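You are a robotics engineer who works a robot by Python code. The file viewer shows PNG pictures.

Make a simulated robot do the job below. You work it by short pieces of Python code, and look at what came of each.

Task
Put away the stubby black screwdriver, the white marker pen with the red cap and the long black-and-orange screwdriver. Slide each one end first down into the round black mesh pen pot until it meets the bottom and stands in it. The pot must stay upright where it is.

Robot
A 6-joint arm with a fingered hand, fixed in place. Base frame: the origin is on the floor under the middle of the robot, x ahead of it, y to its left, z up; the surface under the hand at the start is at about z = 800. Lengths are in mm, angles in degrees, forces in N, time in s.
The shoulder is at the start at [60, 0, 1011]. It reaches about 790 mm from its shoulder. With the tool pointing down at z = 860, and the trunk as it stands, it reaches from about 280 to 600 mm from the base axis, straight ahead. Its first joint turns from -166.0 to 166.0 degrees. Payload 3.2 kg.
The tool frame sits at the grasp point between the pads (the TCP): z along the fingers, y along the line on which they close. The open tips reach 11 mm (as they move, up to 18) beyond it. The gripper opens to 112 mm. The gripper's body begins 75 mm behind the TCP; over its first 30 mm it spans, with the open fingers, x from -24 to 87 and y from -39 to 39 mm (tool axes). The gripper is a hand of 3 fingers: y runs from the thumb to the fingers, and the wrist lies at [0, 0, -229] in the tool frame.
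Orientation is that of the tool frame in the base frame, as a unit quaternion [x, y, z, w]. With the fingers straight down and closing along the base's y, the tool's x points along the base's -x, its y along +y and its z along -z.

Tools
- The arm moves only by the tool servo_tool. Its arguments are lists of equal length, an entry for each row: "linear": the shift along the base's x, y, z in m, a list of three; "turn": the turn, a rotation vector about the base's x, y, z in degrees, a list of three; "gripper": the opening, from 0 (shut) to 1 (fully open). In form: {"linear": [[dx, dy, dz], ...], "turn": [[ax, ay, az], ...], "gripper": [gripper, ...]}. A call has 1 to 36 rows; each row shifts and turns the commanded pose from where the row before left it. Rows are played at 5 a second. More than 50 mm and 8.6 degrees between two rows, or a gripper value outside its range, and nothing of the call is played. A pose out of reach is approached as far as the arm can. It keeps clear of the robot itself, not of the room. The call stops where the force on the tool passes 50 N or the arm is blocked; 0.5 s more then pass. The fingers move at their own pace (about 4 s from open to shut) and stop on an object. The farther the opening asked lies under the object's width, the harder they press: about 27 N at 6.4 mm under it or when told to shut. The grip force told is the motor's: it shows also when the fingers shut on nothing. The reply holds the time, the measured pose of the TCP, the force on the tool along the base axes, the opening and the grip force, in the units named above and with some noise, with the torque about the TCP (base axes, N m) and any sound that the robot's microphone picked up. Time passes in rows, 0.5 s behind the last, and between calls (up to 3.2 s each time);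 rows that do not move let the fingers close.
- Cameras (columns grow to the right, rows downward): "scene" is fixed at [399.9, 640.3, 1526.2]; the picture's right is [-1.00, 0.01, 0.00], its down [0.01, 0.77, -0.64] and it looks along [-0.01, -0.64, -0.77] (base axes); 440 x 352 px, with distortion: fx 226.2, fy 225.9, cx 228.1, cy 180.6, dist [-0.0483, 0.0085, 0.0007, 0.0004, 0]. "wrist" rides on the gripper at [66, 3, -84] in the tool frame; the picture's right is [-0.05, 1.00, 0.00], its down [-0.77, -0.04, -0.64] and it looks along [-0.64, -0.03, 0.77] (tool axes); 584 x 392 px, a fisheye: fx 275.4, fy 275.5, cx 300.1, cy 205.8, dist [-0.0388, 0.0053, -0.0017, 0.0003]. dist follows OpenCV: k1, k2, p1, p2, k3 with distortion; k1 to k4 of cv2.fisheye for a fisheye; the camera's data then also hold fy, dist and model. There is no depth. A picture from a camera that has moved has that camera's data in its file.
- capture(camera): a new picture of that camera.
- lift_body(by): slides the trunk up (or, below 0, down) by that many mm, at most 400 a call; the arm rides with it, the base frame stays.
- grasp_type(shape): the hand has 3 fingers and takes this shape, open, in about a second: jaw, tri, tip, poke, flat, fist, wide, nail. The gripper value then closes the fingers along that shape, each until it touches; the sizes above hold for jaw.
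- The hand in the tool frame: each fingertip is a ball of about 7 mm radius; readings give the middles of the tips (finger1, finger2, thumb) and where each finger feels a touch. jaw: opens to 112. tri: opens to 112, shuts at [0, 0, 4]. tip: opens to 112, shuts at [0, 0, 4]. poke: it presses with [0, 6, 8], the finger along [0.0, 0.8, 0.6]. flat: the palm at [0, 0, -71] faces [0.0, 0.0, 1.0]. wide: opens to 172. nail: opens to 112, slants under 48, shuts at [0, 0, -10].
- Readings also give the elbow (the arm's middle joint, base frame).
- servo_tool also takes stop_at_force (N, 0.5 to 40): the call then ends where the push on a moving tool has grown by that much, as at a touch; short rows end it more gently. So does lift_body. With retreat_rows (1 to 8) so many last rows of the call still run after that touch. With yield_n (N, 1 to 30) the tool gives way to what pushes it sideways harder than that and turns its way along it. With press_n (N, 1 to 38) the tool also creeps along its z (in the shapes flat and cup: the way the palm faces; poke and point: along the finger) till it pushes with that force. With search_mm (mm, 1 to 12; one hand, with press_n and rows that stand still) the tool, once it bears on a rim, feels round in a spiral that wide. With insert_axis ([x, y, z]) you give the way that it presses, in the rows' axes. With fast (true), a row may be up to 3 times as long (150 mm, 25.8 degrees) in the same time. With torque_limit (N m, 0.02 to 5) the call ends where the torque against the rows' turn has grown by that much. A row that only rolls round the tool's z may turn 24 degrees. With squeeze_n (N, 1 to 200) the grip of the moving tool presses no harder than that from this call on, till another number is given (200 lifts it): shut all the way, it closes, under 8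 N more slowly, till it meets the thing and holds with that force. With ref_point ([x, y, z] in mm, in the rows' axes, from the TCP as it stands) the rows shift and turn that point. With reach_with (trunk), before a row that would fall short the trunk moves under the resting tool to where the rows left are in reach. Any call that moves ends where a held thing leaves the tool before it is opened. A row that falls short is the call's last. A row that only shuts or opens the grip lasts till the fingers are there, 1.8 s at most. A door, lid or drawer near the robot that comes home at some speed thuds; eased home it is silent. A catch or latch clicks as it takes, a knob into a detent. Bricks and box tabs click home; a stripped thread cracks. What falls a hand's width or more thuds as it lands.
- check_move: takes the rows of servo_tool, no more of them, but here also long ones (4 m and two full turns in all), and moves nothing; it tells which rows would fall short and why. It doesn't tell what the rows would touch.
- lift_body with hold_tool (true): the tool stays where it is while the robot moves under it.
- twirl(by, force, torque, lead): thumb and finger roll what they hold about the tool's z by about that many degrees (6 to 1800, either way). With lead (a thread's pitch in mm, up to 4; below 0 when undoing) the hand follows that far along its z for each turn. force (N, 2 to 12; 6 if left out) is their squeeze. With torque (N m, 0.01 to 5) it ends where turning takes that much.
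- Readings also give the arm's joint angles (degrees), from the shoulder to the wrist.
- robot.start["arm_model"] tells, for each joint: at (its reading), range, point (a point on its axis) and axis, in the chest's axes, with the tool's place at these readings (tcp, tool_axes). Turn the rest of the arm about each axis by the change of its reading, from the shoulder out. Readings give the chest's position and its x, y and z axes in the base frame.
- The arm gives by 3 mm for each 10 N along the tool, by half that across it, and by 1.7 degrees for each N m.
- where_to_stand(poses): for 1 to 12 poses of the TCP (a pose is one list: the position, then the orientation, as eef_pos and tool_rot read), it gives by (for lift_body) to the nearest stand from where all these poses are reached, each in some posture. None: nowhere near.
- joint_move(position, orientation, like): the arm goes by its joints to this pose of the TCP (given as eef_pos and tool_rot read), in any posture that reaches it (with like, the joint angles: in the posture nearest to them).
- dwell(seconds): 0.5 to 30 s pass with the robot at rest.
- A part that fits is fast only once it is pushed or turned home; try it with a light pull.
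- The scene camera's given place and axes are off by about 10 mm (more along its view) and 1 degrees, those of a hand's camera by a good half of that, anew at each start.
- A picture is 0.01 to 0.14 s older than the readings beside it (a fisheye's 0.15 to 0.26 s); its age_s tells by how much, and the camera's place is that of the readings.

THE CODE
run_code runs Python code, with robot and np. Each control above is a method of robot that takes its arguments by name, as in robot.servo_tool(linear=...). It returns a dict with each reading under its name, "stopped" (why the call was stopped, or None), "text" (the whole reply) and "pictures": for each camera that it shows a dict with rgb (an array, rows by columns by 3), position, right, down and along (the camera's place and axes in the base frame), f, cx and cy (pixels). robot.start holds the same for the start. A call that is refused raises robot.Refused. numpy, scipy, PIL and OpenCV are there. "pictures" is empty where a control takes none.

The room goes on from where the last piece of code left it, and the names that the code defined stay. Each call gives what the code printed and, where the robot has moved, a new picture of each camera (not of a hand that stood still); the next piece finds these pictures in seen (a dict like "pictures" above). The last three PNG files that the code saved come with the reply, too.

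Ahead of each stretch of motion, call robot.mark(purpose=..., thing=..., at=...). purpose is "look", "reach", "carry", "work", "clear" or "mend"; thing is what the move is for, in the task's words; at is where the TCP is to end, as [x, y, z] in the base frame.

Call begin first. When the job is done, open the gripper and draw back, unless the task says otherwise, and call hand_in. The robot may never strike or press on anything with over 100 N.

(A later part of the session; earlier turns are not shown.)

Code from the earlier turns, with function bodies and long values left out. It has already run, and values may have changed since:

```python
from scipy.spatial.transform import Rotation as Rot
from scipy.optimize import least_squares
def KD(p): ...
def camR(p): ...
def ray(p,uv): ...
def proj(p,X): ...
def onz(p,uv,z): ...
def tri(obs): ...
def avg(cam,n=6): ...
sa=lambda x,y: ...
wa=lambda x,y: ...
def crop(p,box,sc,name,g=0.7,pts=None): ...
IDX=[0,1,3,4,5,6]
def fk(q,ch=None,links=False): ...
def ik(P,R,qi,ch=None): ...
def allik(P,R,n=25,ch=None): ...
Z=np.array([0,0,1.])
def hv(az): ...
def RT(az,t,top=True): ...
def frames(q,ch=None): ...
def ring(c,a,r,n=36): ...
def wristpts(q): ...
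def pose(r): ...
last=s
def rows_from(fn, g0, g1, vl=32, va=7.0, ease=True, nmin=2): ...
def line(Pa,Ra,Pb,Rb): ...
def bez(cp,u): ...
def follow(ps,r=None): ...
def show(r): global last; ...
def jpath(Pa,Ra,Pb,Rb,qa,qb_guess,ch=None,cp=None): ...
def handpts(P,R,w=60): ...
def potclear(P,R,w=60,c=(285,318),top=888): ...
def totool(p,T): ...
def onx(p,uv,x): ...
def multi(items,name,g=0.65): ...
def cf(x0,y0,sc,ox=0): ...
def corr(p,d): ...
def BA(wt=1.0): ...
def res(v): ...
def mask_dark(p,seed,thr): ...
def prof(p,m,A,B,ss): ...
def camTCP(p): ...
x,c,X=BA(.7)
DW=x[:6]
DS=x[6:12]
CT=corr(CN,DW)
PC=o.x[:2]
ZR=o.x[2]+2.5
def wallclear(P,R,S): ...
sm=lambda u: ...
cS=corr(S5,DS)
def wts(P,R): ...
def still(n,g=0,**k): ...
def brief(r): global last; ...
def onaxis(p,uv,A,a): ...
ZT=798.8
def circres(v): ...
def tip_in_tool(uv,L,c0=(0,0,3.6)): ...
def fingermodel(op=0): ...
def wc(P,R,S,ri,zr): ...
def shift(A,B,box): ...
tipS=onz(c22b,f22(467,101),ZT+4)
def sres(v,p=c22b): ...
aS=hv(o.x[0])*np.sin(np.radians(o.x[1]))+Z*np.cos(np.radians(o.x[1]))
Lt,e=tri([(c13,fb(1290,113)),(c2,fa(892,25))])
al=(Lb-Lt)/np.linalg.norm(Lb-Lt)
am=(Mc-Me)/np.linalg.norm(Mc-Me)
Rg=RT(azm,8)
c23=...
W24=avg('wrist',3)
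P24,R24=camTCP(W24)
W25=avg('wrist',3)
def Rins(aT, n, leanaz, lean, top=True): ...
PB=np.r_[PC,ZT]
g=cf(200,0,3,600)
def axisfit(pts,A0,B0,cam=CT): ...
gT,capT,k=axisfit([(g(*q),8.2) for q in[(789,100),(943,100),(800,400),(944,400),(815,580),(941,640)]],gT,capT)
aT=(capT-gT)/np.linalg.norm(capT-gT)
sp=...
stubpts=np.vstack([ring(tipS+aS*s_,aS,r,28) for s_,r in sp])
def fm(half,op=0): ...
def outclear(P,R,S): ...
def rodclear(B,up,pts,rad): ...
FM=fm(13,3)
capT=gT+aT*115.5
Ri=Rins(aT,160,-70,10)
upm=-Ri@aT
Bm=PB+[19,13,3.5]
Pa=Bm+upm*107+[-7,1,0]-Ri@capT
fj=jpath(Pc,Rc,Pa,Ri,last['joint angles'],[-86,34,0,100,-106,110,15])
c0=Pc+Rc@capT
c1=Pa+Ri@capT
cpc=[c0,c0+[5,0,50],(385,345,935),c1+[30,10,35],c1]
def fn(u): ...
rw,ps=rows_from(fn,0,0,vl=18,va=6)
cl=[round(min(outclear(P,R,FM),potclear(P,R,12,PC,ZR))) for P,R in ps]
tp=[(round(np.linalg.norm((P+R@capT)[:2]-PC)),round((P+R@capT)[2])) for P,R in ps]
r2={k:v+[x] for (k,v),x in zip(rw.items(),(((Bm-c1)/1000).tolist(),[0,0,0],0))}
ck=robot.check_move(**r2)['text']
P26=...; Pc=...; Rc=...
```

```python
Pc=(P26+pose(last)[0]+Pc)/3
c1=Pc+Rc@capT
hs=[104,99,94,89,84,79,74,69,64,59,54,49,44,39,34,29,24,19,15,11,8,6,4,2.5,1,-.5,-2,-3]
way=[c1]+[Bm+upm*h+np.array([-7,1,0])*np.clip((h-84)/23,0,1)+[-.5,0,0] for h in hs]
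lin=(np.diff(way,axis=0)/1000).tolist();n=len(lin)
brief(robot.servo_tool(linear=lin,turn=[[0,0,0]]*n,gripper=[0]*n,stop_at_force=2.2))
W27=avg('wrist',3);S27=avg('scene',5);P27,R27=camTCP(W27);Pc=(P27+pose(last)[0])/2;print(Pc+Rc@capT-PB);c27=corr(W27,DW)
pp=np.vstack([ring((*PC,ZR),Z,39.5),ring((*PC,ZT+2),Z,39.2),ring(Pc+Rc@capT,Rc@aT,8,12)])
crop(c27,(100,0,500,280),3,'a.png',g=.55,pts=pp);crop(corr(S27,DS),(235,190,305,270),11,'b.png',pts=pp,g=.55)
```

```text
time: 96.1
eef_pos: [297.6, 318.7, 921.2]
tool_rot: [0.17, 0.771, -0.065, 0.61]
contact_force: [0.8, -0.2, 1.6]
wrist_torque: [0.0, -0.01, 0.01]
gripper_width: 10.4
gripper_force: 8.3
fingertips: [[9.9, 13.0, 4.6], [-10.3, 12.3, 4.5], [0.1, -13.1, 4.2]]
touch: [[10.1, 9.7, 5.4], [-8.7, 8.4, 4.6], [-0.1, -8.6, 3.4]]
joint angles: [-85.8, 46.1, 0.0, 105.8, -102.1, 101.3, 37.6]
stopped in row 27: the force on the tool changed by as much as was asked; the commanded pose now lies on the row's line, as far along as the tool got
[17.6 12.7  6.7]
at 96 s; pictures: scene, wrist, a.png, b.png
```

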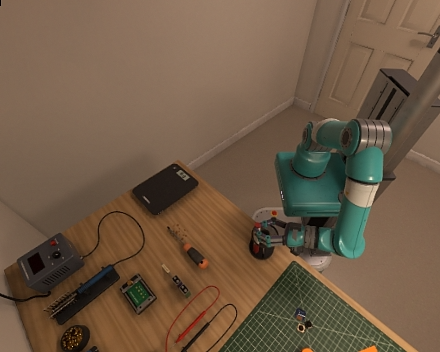

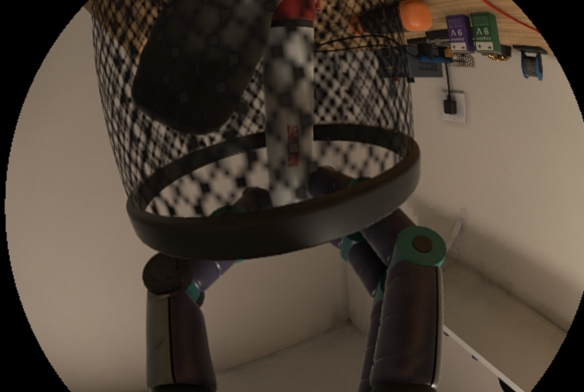

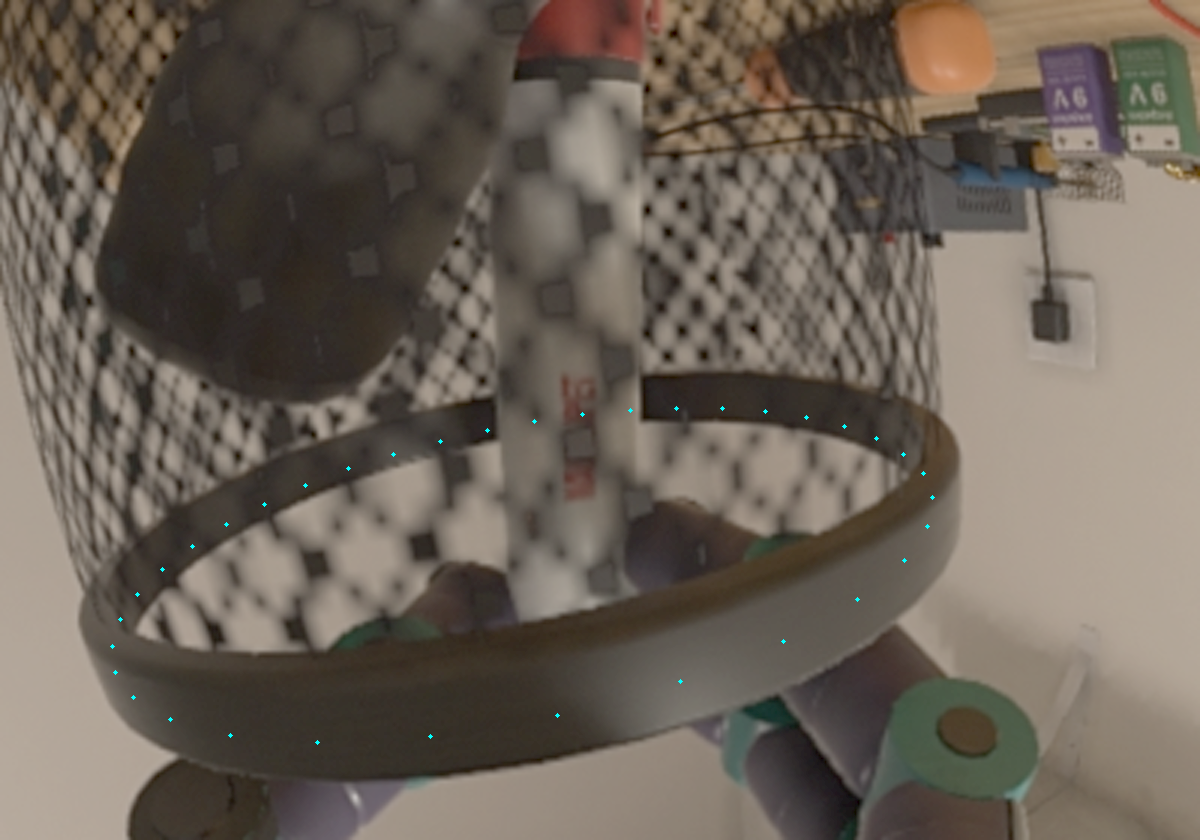

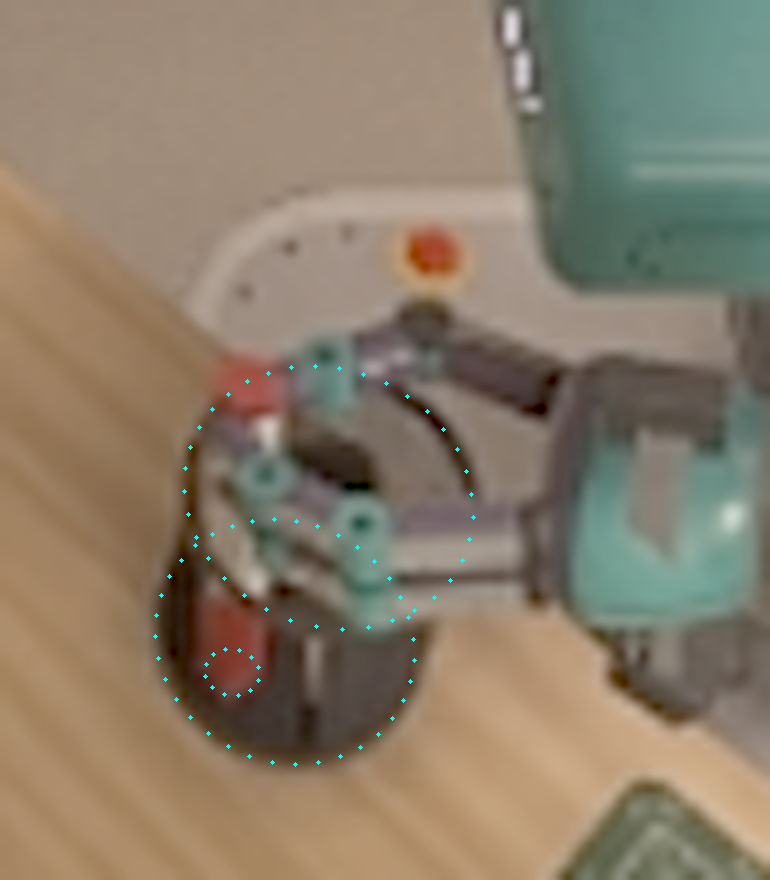

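```python
robot.mark(purpose='clear',thing='white marker pen with the red cap',at=Pc.tolist())
brief(robot.servo_tool(linear=[[0,0,0]]*6,turn=[[0,0,0]]*6,gripper=[w/112 for w in(14,18,22,26,30,34)]))
W28=avg('wrist',2);W28=avg('wrist',3);S28=avg('scene',5);c28=corr(W28,DW)
f28=crop(c28,(100,0,500,280),3,'a.png',g=.55);crop(corr(S28,DS),(235,190,305,270),11,'b.png',g=.55)
```

```text
time: 98.2
eef_pos: [297.7, 318.9, 920.8]
tool_rot: [0.17, 0.771, -0.065, 0.61]
contact_force: [-0.5, 0.8, 0.4]
mean force: [-0.11, -0.17, 0.39]
wrist_torque: [-0.01, 0.0, 0.0]
gripper_width: 33.8
gripper_force: 0.0
fingertips: [[10.7, 24.5, 2.9], [-10.3, 23.1, 4.3], [-0.5, -25.2, 3.0]]
joint angles: [-85.8, 46.1, 0.0, 105.8, -102.1, 101.2, 37.6]
at 98 s; pictures: scene, wrist, a.png, b.png
```

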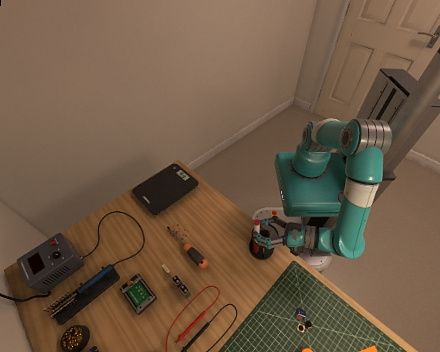

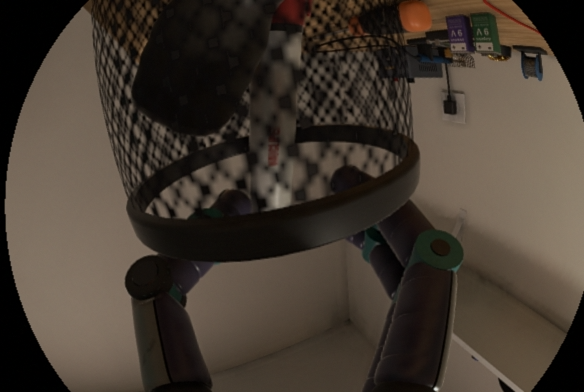

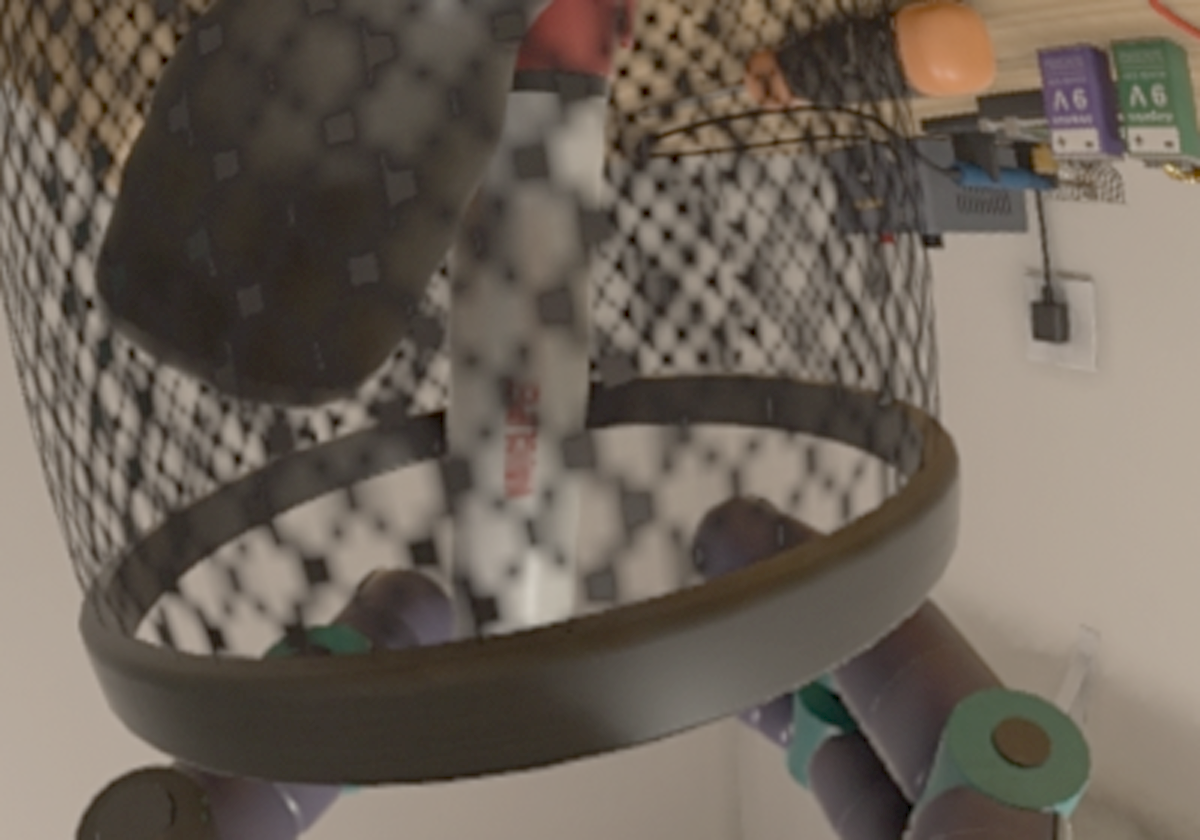

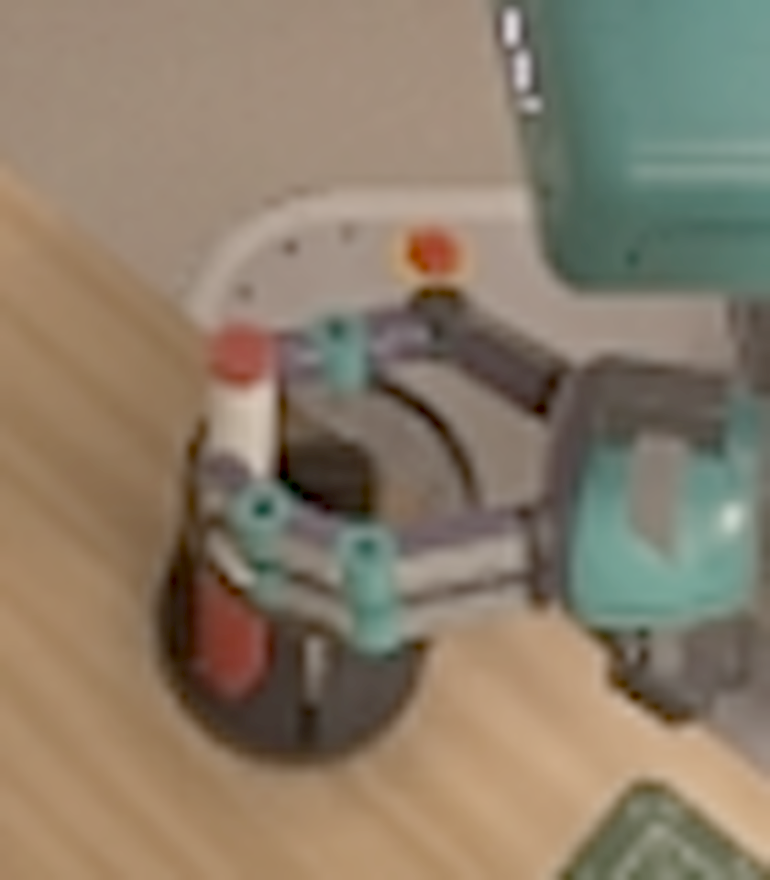

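```python
print([onaxis(c23,q,Lt,al) for q in[(465,112),(513,112),(464,78),(513,78),(452,30),(515,30),(445,2),(512,2)]])
print('battery',onz(cS,[(184,292),(174,282)],ZT+10))
azl=-45.2
Gl=Lt+al*161;Gl[2]=ZT+14.5
Rg=Rot.from_rotvec(np.cross(Z,hv(225))*np.radians(6)).as_matrix()@RT(azl,12,False);Pg=Gl-4.2*Rg[:,2];Pm=Pg+[-2,-2,32]
fj=jpath(Pc,Rc,Pm,Rg,last['joint angles'],[-45,65,0,40,0,90,-20])
cp=[Pc,Pc+45*hv(160)+[0,0,35],Pc+40*hv(160)+[0,10,150],(400,365,1040),Pm+[-25,-10,90],Pm]
fn=lambda u:(bez(cp,u),fj(sm(np.clip((u-.06)/.84,0,1)))[1])
rw,ps=rows_from(fn,.3,.5,vl=20,va=6.5);n=len(ps)-1
rw['gripper']=[34/112]*3+[.5]*(n-3)
follow(ps+[(Pg,Rg)])
mtop=PB+[30,-18,135];mk=np.linspace(PB+[18,13,5],mtop,14)
def mclear(P,R,S):
    w=P+S[:,:3]@R.T;return (np.linalg.norm(w[:,None]-mk[None],axis=2).min(1)-S[:,3]-8.3).min()
print([(round(outclear(P,R,fm(g*56+7))),round(mclear(P,R,fm(g*56+7)))) for (P,R),g in zip(ps[1:],rw['gripper'])])
r2={k:v+[x] for (k,v),x in zip(rw.items(),(((Pg-Pm)/1000).tolist(),[0,0,0],.5))}
print(robot.check_move(**r2)['text'])
```

```text
[(109.1, 13.3), (112.4, 12.3), (126.5, 12.8), (129.1, 12.3), (149.9, 15.7), (152.0, 15.2), (163.6, 16.3), (165.1, 16.0)]
battery [[516.  464.1 808.8]
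 [548.9 436.1 808.8]]
ik [ -86.   46.  106. -102.  102.   37.] [-45.  59.  52. -34.  75. -15.] 0.0 0.0
0 [297.4 318.8 920.4] [ -86.   46.  106. -102.  102.   37.] 0.0
3 [278.7 328.8 956. ] [ -88.   42.  101. -100.  107.   27.] 0.0
6 [ 294.2  340.2 1000.5] [-82.  40.  81. -92. 117.  -0.] 0.0
9 [ 332.7  347.4 1011.9] [-71.  44.  59. -83. 123. -20.] 0.0
12 [384.  351.8 994.4] [-59.  47.  48. -65. 116. -25.] 0.0
15 [428.4 353.  956. ] [-51.  48.  52. -46.  96. -20.] 0.0
18 [461.  353.2 907. ] [-47.  51.  56. -36.  81. -16.] 0.0
21 [481.  355.4 856.9] [-45.  58.  52. -35.  76. -15.] 0.0
23 [485.1 358.2 817.4] [-45.  63.  51. -34.  71. -13.] 0.0
[(13, 8), (26, 14), (43, 25), (59, 41), (73, 51), (86, 57), (94, 61), (100, 64), (105, 64), (105, 64), (101, 64), (97, 66), (94, 69), (92, 74), (93, 79), (95, 82), (97, 86), (98, 93), (99, 102), (98, 110), (99, 116), (100, 118)]
every row is in reach
fingertips at the last pose, as now bent (base frame): [[497.0, 381.0, 814.0], [510.0, 366.0, 819.0], [469.0, 340.0, 812.0]]
at 98 s; pictures: scene, wrist
```

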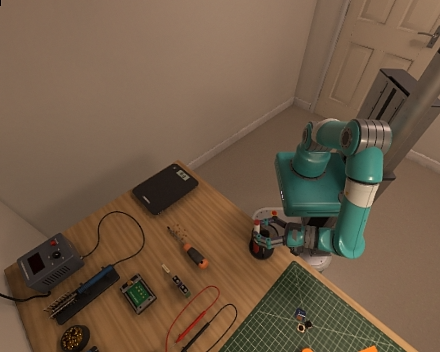

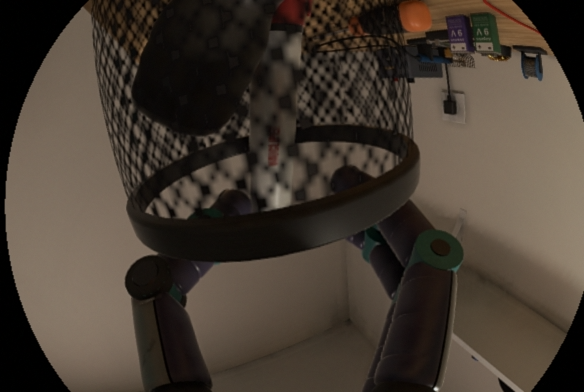

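```python
robot.mark(purpose='reach',thing='long black-and-orange screwdriver',at=Pg.tolist())
brief(robot.servo_tool(**rw));Pc,Rc=Pm,Rg
W29=avg('wrist',2);W29=avg('wrist',4);S29=avg('scene',6);c29=corr(W29,DW);P29,R29=camTCP(W29);print(Pc,P29)
f29=crop(c29,(190,40,410,320),4,'a.png',g=.55,pts=np.vstack([ring(Lt+al*185,al,15,16),ring(Lt+al*127,al,12.5,16),[Gl,Lt]]))
fS=crop(corr(S29,DS),(235,200,295,270),13,'b.png',g=.55)
```

```text
time: 103.0
eef_pos: [483.1, 354.7, 850.5]
tool_rot: [0.387, 0.915, 0.005, 0.116]
contact_force: [-0.3, 1.0, 0.8]
wrist_torque: [-0.01, 0.0, 0.0]
gripper_width: 55.3
gripper_force: 0.2
fingertips: [[10.5, 34.3, 4.1], [-9.4, 34.0, 3.7], [0.1, -35.1, 3.2]]
joint angles: [-45.0, 59.4, 0.0, 51.1, -34.9, 76.0, -15.1]
[483.1 356.2 849.4] [482.8 354.3 847.7]
at 103 s; pictures: scene, wrist, a.png, b.png
```

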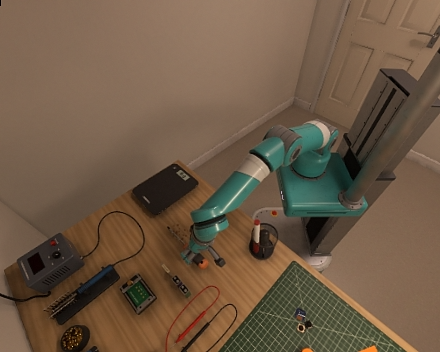

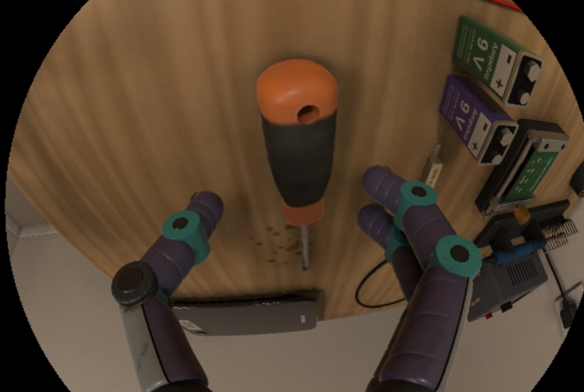

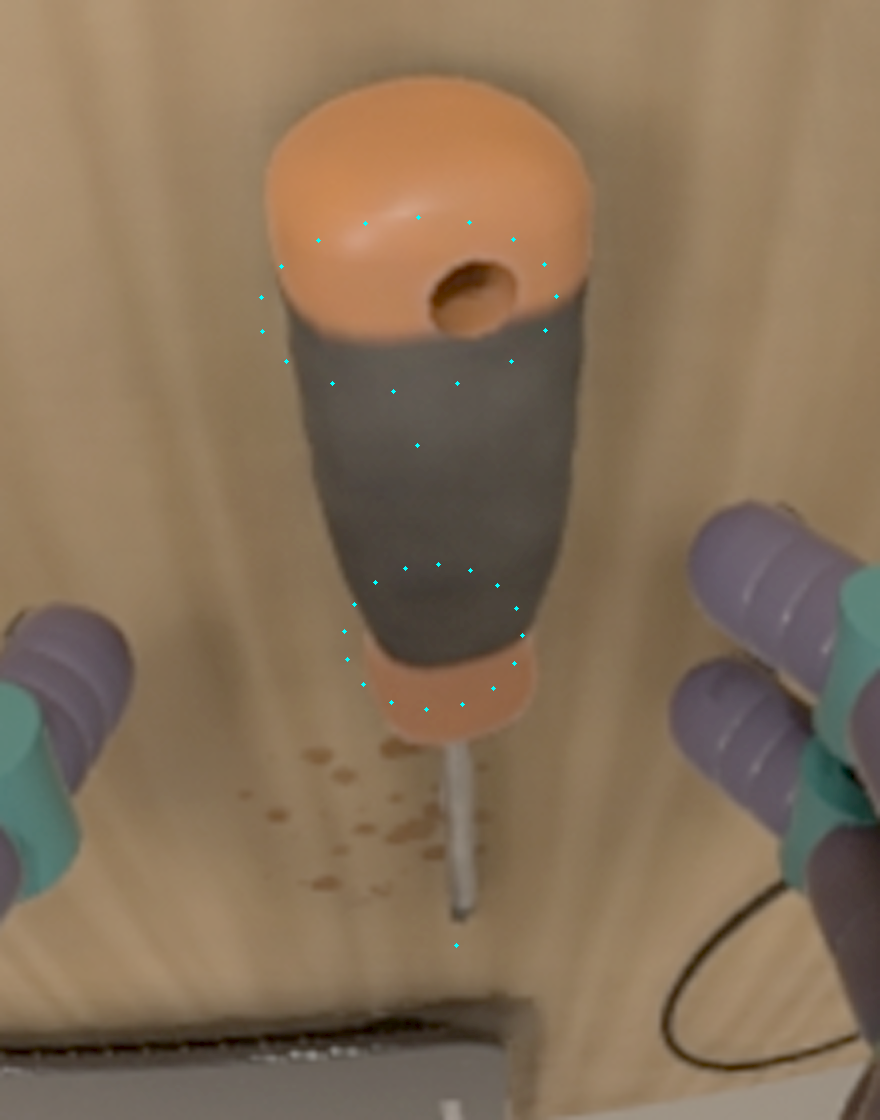

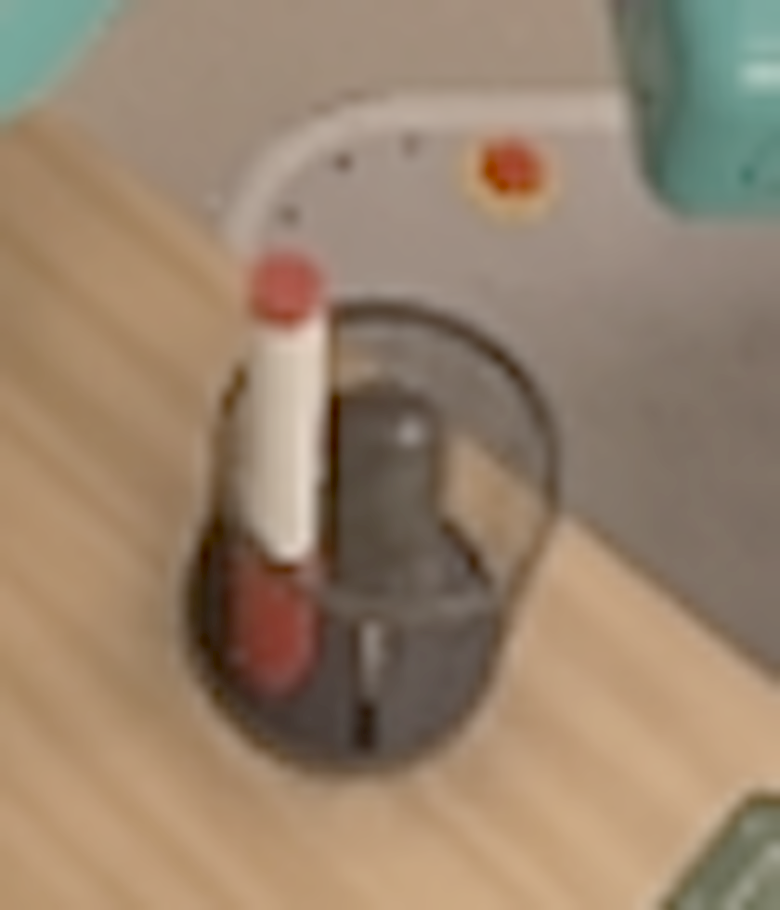

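```python
lm=[(X['st1'],f29(397,747)),(X['st2'],f29(326,883)),(X['st3'],f29(277,816)),(X['st4'],f29(318,755)),(X['st5'],f29(408,832)),(X['hole'],f29(473,298)),(Lt,f29(461,920)),(X['res'],(433,176))]
def sh(p,d):q=dict(p);q['position']=p['position']+d;return q
o=least_squares(lambda d:np.r_[np.concatenate([proj(sh(c29,d),P)-uv for P,uv in lm])/1.5,(d-[0,.5,1.3])/1.5],np.zeros(3));print(o.x,o.fun)
cc=sh(c29,o.x);Pn=P29+o.x
e=onz(cc,[f29(*q) for q in[(282,292),(586,272),(316,480),(573,470),(366,635),(531,632)]],ZT+16.5)
for i in(0,2,4):
    m=(e[i]+e[i+1])/2;print(m,np.linalg.norm(e[i]-e[i+1]).round(1),'s',((m-Lt)@al).round(1),'lat',((m-Lt)@hv(44.8)).round(1))
print('end view',onz(c28,f28(946,49),ZT+17),tri([(c28,f28(946,49)),(cc,f29(430,200))]))
```

```text
[-0.7 -0.   3.4] [ 1.2  0.1  0.2  0.4  0.2  0.2  0.2  0.4 -0.9  0.4  0.5 -1.6 -0.7  2.1 -1.7  1.  -0.4 -0.3  1.4]
[472.3 375.9 815.3] 32.5 s 183.4 lat 3.1
[492.2 355.7 815.3] 31.9 s 155.1 lat 3.0
[513.3 333.4 815.3] 24.0 s 124.5 lat 2.2
end view [471.8 383.6 815.8] (array([464.6, 383.2, 817.3]), [0.2, 0.2])
at 103 s; pictures: none, as the robot has not moved
```

```python
Gl=np.array([486.4,361.1,814.3]);Pg=Gl-4.2*Rg[:,2]
rw,ps=rows_from(lambda u:(bez([Pn,Pg+[0,0,18],Pg],u),Rc),.5,.44,vl=6)
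robot.mark(purpose='reach',thing='long black-and-orange screwdriver',at=Pg.tolist())
brief(robot.servo_tool(**rw,stop_at_force=4));Pc=Pg
if not last['stopped']:
    brief(still(5,0,squeeze_n=13))
W30=avg('wrist',3);c30=corr(W30,DW);P30,R30=camTCP(W30);print(Pc,P30)
f30=crop(c30,(190,60,410,340),4,'a.png',g=.55)
```

```text
time: 105.0
eef_pos: [487.9, 363.0, 816.3]
tool_rot: [0.386, 0.915, 0.006, 0.117]
contact_force: [0.7, -0.6, -0.2]
wrist_torque: [-0.03, 0.02, 0.0]
gripper_width: 49.3
gripper_force: 0.1
fingertips: [[9.6, 31.2, 3.9], [-10.3, 32.1, 4.4], [0.2, -31.4, 3.3]]
joint angles: [-45.2, 64.8, 0.0, 47.4, -34.5, 74.1, -13.8]
time: 107.1
eef_pos: [487.8, 363.1, 816.3]
tool_rot: [0.386, 0.915, 0.006, 0.117]
contact_force: [-0.7, 1.1, 1.0]
mean force: [0.01, -0.16, 0.09]
wrist_torque: [0.02, 0.01, 0.0]
gripper_width: 29.0
gripper_force: 12.8
fingertips: [[10.8, 21.1, 4.0], [-10.2, 20.6, 4.2], [-0.1, -21.2, 2.7]]
touch: [[8.8, 15.5, 3.4], [-10.9, 16.9, 3.1], [-1.5, -15.5, 0.4]]
joint angles: [-45.2, 64.7, 0.0, 47.4, -34.4, 74.0, -13.8]
[485.5 361.4 818.4] [487.6 362.3 815.3]
at 107 s; pictures: scene, wrist, a.png
```

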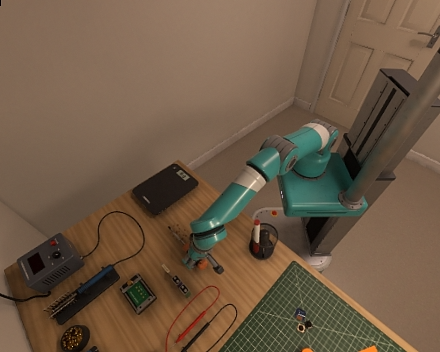

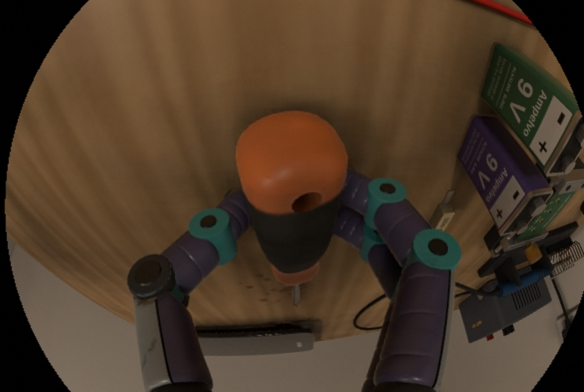

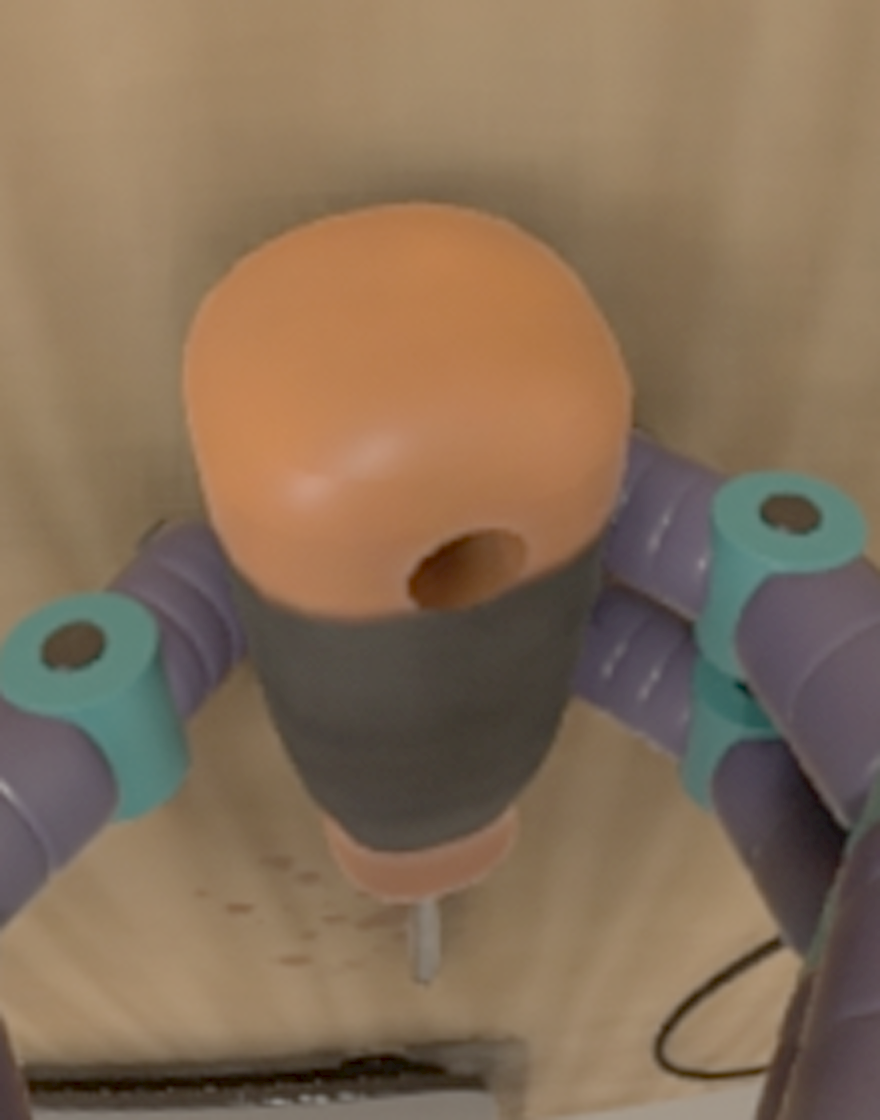

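```python
Pc=(P30+pose(last)[0]+Pc)/3
robot.mark(purpose='carry',thing='long black-and-orange screwdriver',at=[262,355,953])
brief(robot.servo_tool(linear=[[0,0,d/1000] for d in(2,3,4,3,2)],turn=[[0,0,0]]*5,gripper=[0]*5));Pc=Pc+[0,0,14]
W31=avg('wrist',2);W31=avg('wrist',3)
multi([(W30,(220,90,380,320),4),(W31,(220,90,380,320),4)],'a.png',g=.55)
cS=corr(S29,DS)
mb=onz(cS,fS(272,668),ZT+6);d=ray(cS,fS(286,287));o_=cS['position']-mb;b=o_@d;mtop=cS['position']+d*(-b-np.sqrt(b*b-o_@o_+135**2));print('marker',mb-PB,mtop-PB)
mk=np.linspace(mb,mtop,20)
lrad=lambda s:np.interp(s,[0,101,104,108,125,145,200],[2.8,2.8,11,13.2,12.3,15.8,16.3])
def longclear(B,up):
    c1=rodclear(B,up,stubpts,lrad)
    w=np.vstack([ring((*PC,z),Z,37,72) for z in(804,806,885,890,894,897.7)])
    return c1,rodclear(B,up,w[:144],lrad),rodclear(B,up,w[144:],lrad),rodclear(B,up,mk,lrad)-8.3
for ty in(0,6,10,14,18):
    best=None
    for tx in np.arange(-24,-10,1.):
        for ba in range(200,245,5):
            B=PB+31*hv(ba)+[0,0,4.5];up=PB+[tx,ty,98]-B;up/=np.linalg.norm(up);cl=longclear(B,up)
            if best is None or min(cl)>best[0]:best=(min(cl),tx,ty,ba,np.degrees(np.arccos(up[2])),*cl)
    print(np.array(best))
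for ba in(205,215,225):
  for ta in(120,130,140,150):
    B=PB+33*hv(ba)+[0,0,4.5]
    for r in np.arange(15,30,.25):
        up=PB+r*hv(ta)+[0,0,98]-B;up/=np.linalg.norm(up);cl=longclear(B,up)
        if cl[2]<0:break
    print('rest',ba,ta,r,np.degrees(np.arccos(up[2])).round(1),np.degrees(np.arctan2(up[1],up[0])).round(),np.array(cl))
```

```text
time: 108.4
eef_pos: [486.6, 363.1, 830.9]
tool_rot: [0.387, 0.915, 0.006, 0.116]
contact_force: [0.5, -0.7, -0.9]
wrist_torque: [0.03, 0.08, 0.01]
gripper_width: 28.9
gripper_force: 13.1
fingertips: [[10.5, 20.1, 4.5], [-10.2, 20.6, 4.2], [-0.1, -21.2, 2.7]]
touch: [[9.2, 16.0, 3.2], [-10.0, 16.9, 3.1], [-1.1, -16.1, 1.9]]
joint angles: [-45.3, 63.5, 0.0, 47.0, -34.8, 76.0, -14.9]
marker [18.1 13.5  6. ] [ 26.3 -20.9 136.3]
[  3.3 -22.    0.  200.    7.8   3.3   3.3  11.2  27. ]
[  3.3 -22.    6.  200.   10.9   4.2   3.3  11.   30.2]
[  3.3 -23.   10.  200.   12.9   5.7   3.3   9.1  33.8]
[  3.3 -24.   14.  200.   15.    6.8   3.3   6.3  36.3]
[  3.3 -24.   18.  200.   17.3   7.5   3.3   4.1  36.3]
rest 205 120 24.5 22.8 63.0 [ 2.9  1.3 -0.1 30.3]
rest 205 130 25.75 21.2 68.0 [ 4.2  1.3 -0.1 32.7]
rest 205 140 29.0 19.7 77.0 [ 6.5  1.3 -0.  35.8]
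rest 205 150 29.75 17.3 82.0 [ 7.5  1.3  4.3 37.6]
rest 215 120 23.25 24.2 68.0 [-0.2  1.3 -0.2 28.4]
rest 215 130 24.5 22.8 73.0 [ 1.3  1.3 -0.1 30.8]
rest 215 140 25.75 21.2 78.0 [ 2.8  1.3 -0.1 33. ]
rest 215 150 29.0 19.7 87.0 [ 5.2  1.3 -0.  36.1]
rest 225 120 23.0 25.6 75.0 [-2.4  1.3 -0.2 26.7]
rest 225 130 23.25 24.2 78.0 [-1.7  1.3 -0.2 28.7]
rest 225 140 24.5 22.8 83.0 [ 0.1  1.3 -0.1 31. ]
rest 225 150 25.75 21.2 88.0 [ 1.1  1.3 -0.1 33. ]
at 108 s; pictures: scene, wrist, a.png
```

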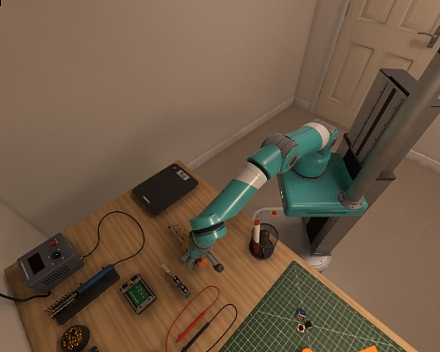

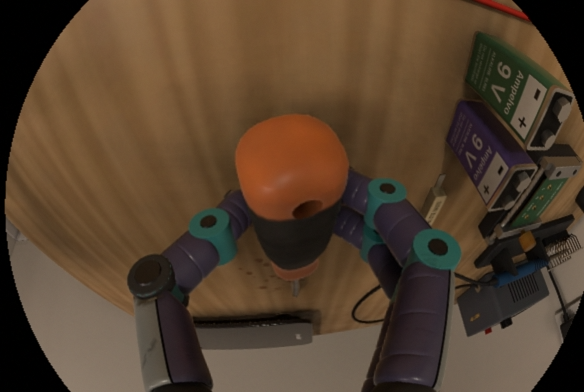

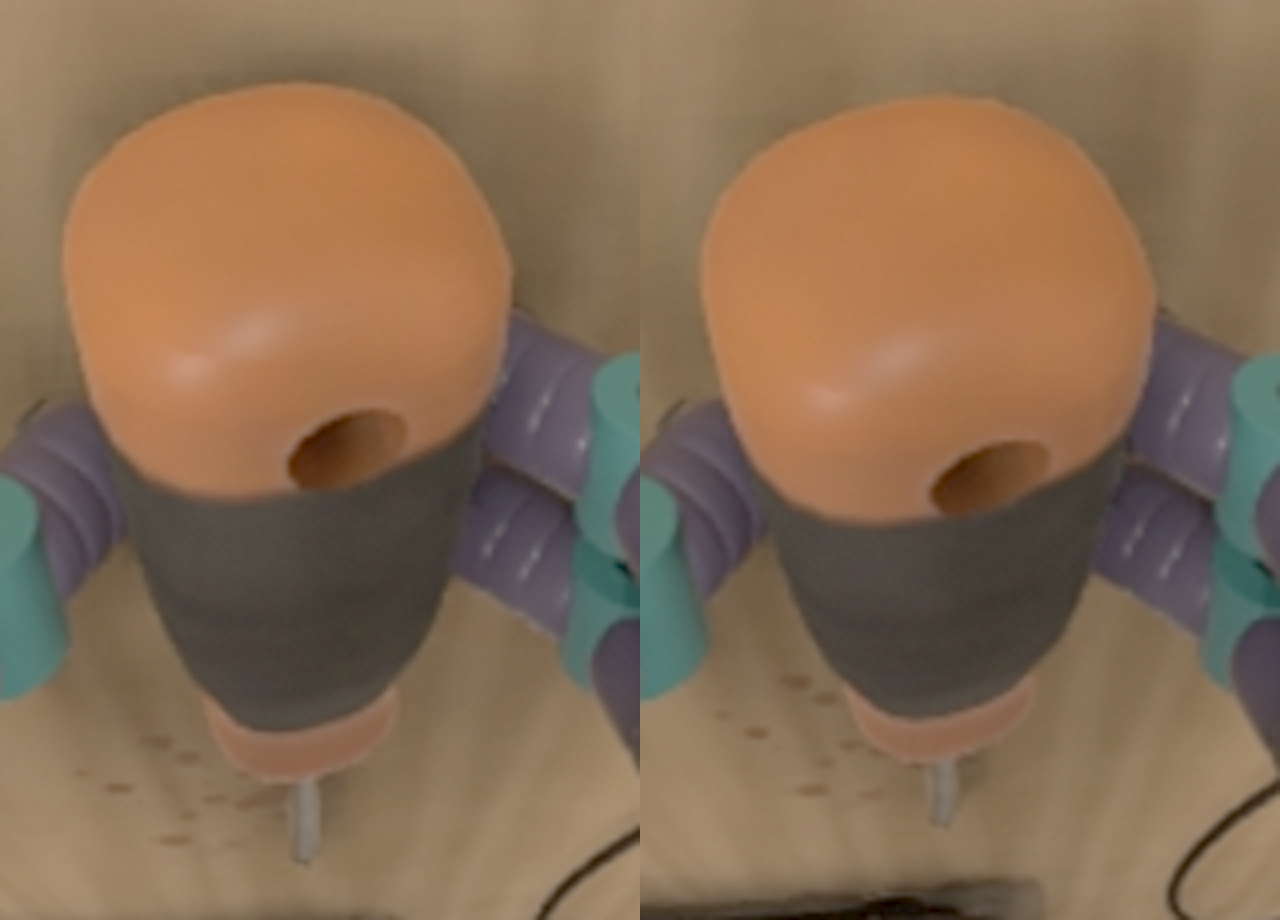

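```python
gL=np.array([0,0,1.5])
print('on table',R30.T@(Lt-(P30+[-.7,0,2.5])),tip_in_tool(cf(220,90,4)(305,862),165,gL))
LG=np.linalg.norm(R30.T@(Lt-(P30+[-.7,0,2.5]))-gL);print(LG)
ltT=tip_in_tool(cf(220,90,4,640)(941,826),LG,gL);alT=(ltT-gL)/LG;print(ltT,Pc+Rc@ltT)
Ri=Rins(alT,285,70,20.5);t1=PB+[-19,0,112];Pa=t1-Ri@ltT
fj=jpath(Pc,Rc,Pa,Ri,last['joint angles'],[-37,20,0,100,60,60,-60])
t0=Pc+Rc@ltT
cpt=[t0,(540,270,808),(440,300,812),(380,370,860),(300,375,975),t1+[0,18,30],t1]
def fn(u):
    R=fj(sm(np.clip(u/.62,0,1))*.85+.15*min(1,u/.9))[1];return bez(cpt,u)-R@ltT,R
rw,ps=rows_from(fn,0,0,vl=15,va=5);follow(ps)
def segclear(P,R):
    B=P+R@ltT;up=-R@alT;w=np.vstack([ring((*PC,z),Z,40,48) for z in(810,840,870,897.7)])
    return round(rodclear(B,up,w,lrad)),round(rodclear(B,up,mk,lrad)-8.3),round(mclear(P,R,fm(21))),round(B[2]-ZT),round(np.degrees(np.arccos(up[2])))
print([segclear(P,R) for P,R in ps]);print(len(ps))
Bl=PB+[-26,-17,4.5]
r2={k:v+[x] for (k,v),x in zip(rw.items(),(((Bl-t1)/1000).tolist(),[0,0,0],0))}
print(robot.check_move(**r2)['text'])
```

```text
on table [-157.3   -4.9   45.1] [-158.3   -7.2   47.6]
163.32845662726635
[-154.    -8.    55.2] [597.2 243.3 807.9]
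ik [-45.  63.  48. -34.  75. -15.] [-35.  14. 104.  41.  75. -27.] 0.0 0.0
0 [487.  362.3 830.7] [-45.  63.  48. -34.  75. -15.] 0.0
3 [460.8 376.9 841.2] [-47.  60.  51. -31.  76. -13.] 0.0
6 [433.8 395.9 870.9] [-47.  58.  49. -23.  83. -16.] 0.0
9 [415.9 410.5 908.9] [-44.  56.  46. -14.  90. -19.] 0.0
12 [403.7 418.4 951. ] [-41.  52.  47.  -3.  93. -20.] 0.0
15 [392.2 418.6 994.1] [-37.  45.  56.  11.  90. -20.] 0.0
18 [ 374.   413.3 1034.3] [-34.  37.  69.  25.  86. -21.] 0.0
21 [ 342.5  411.5 1065.3] [-35.  28.  79.  31.  83. -20.] 0.0
24 [ 303.9  404.1 1085.1] [-37.  20.  89.  35.  79. -19.] 0.0
27 [ 279.7  379.9 1069.7] [-36.  14. 102.  40.  76. -25.] 0.0
28 [ 279.2  376.7 1064.7] [-35.  14. 104.  41.  75. -27.] 0.0
[(123, 136, 127, 9, 83), (121, 134, 125, 9, 82), (119, 132, 118, 9, 81), (117, 130, 109, 10, 79), (114, 129, 102, 11, 76), (112, 128, 97, 12, 73), (112, 127, 94, 14, 70), (110, 126, 93, 17, 66), (108, 125, 93, 20, 63), (107, 125, 94, 24, 59), (106, 123, 95, 28, 55), (105, 120, 98, 33, 51), (102, 122, 102, 39, 47), (105, 117, 107, 45, 43), (97, 109, 112, 52, 39), (88, 99, 118, 60, 35), (77, 87, 124, 69, 31), (64, 74, 130, 78, 28), (51, 62, 135, 87, 26), (38, 52, 140, 97, 24), (27, 44, 146, 106, 23), (21, 38, 152, 115, 22), (22, 35, 157, 122, 22), (28, 34, 158, 129, 22), (34, 35, 156, 133, 21), (37, 37, 151, 133, 21), (32, 37, 139, 125, 21), (25, 36, 129, 117, 21), (22, 35, 123, 112, 21)]
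29
every row is in reach
fingertips at the last pose, as now bent (base frame): [[290.0, 374.0, 960.0], [292.0, 362.0, 944.0], [252.0, 357.0, 959.0]]
at 108 s; pictures: scene, wrist
```

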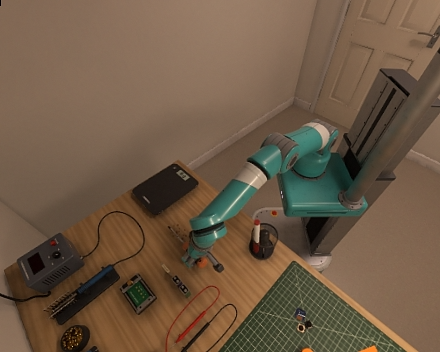

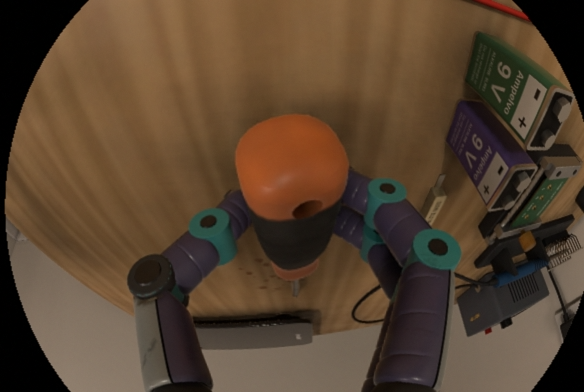

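```python
k=16
robot.mark(purpose='carry',thing='long black-and-orange screwdriver',at=(Bl-Ri@ltT).tolist())
brief(robot.servo_tool(**{a:b[:k] for a,b in rw.items()},squeeze_n=16));Pc,Rc=ps[k]
W32=avg('wrist',2);W32=avg('wrist',3);print(Pc,camTCP(W32)[0])
multi([(W31,(220,90,380,320),4),(W32,(220,90,380,320),4)],'a.png',g=.55)
```

```text
time: 112.1
eef_pos: [389.1, 418.1, 1008.4]
tool_rot: [0.546, 0.763, 0.158, -0.307]
contact_force: [-0.6, 0.1, -0.5]
wrist_torque: [0.0, -0.01, -0.04]
gripper_width: 28.9
gripper_force: 15.8
fingertips: [[10.5, 20.1, 4.5], [-10.2, 20.6, 4.2], [-0.1, -21.2, 2.7]]
touch: [[9.3, 15.8, 1.8], [-9.4, 17.3, 3.1], [-1.9, -16.3, 2.3]]
joint angles: [-35.8, 42.9, 0.0, 59.2, 15.2, 89.7, -19.6]
[ 387.3  417.1 1008.1] [ 388.1  418.8 1006.6]
at 112 s; pictures: scene, wrist, a.png
```

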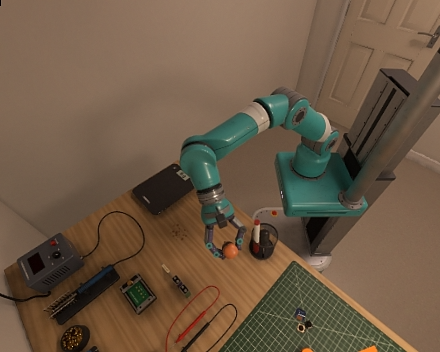

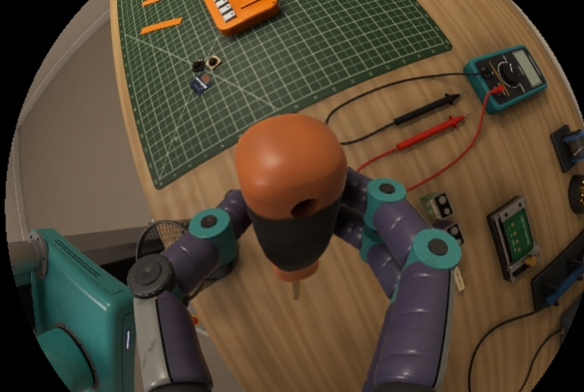

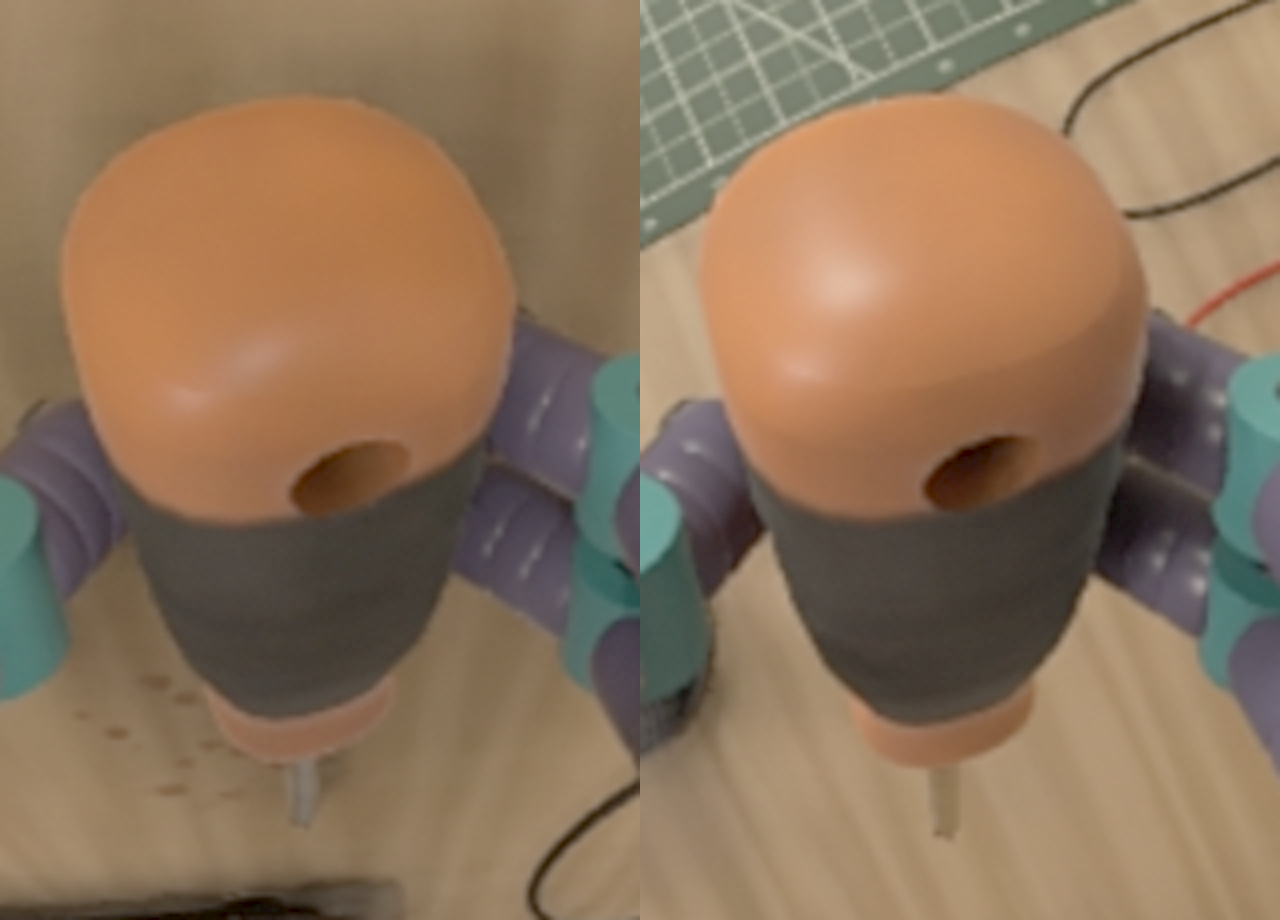

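```python
ltT=tip_in_tool(cf(220,90,4,640)(946,838),LG,gL);alT=(ltT-gL)/LG;print(ltT)
Pc=(Pc+camTCP(W32)[0]+pose(last)[0])/3
Ri=Rins(alT,285,70,20.5);t0=Pc+Rc@ltT
fl=line(Pc,Rc,Pc,Ri);cpt=[t0,PB+[55,30,130],t1+[8,22,35],t1]
def fn(u):
    R=fl(min(1,u/.7))[1];return bez(cpt,u)-R@ltT,R
rw,ps=rows_from(fn,0,0,vl=15,va=5)
cl=[segclear(P,R) for P,R in ps];print(cl)
ck=robot.check_move(**rw)['text'];print(ck)
if ck.startswith('every') and min(min(c_[:3]) for c_ in cl)>15:
    brief(robot.servo_tool(**rw));Pc,Rc=ps[-1]
    W33=avg('wrist',2);W33=avg('wrist',4);S33=avg('scene',5);P33,R33=camTCP(W33);print(Pc,P33);c33=corr(W33,DW)
    pp=np.vstack([ring((*PC,897),Z,39.5),ring((*PC,ZT+3),Z,39.2),[P33+R33@ltT,mtop,mb,tipS]])
    f33=crop(c33,(200,220,400,392),5,'a.png',g=.55,pts=pp);crop(corr(S33,DS),(235,190,315,280),10,'b.png',pts=pp,g=.55)
```

```text
[-155.    -6.8   52.4]
[(79, 89, 124, 70, 32), (75, 85, 127, 73, 32), (68, 77, 130, 81, 31), (56, 67, 135, 90, 30), (44, 57, 140, 99, 29), (33, 47, 146, 107, 27), (24, 38, 151, 115, 26), (22, 31, 155, 121, 25), (25, 27, 154, 127, 23), (33, 27, 151, 130, 22), (37, 31, 145, 129, 21), (33, 34, 137, 124, 21), (26, 35, 128, 117, 21), (22, 35, 123, 112, 21)]
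every row is in reach
fingertips at the last pose, as now bent (base frame): [[296.0, 390.0, 1068.0], [298.0, 379.0, 1051.0], [258.0, 373.0, 1067.0]]
time: 115.0
eef_pos: [279.2, 377.5, 1066.3]
tool_rot: [0.57, 0.676, 0.221, -0.41]
contact_force: [0.0, -0.3, 0.1]
wrist_torque: [0.02, -0.02, 0.01]
gripper_width: 28.9
gripper_force: 16.2
fingertips: [[10.5, 20.1, 4.5], [-10.2, 20.6, 4.2], [-0.1, -21.2, 2.7]]
touch: [[8.2, 16.4, 2.4], [-10.2, 17.0, 3.2], [-0.7, -15.7, 1.5]]
joint angles: [-34.9, 14.3, 0.0, 103.9, 41.7, 75.8, -27.2]
[ 279.2  376.7 1064.6] [ 279.2  375.6 1065.3]
at 115 s; pictures: scene, wrist, a.png, b.png
```

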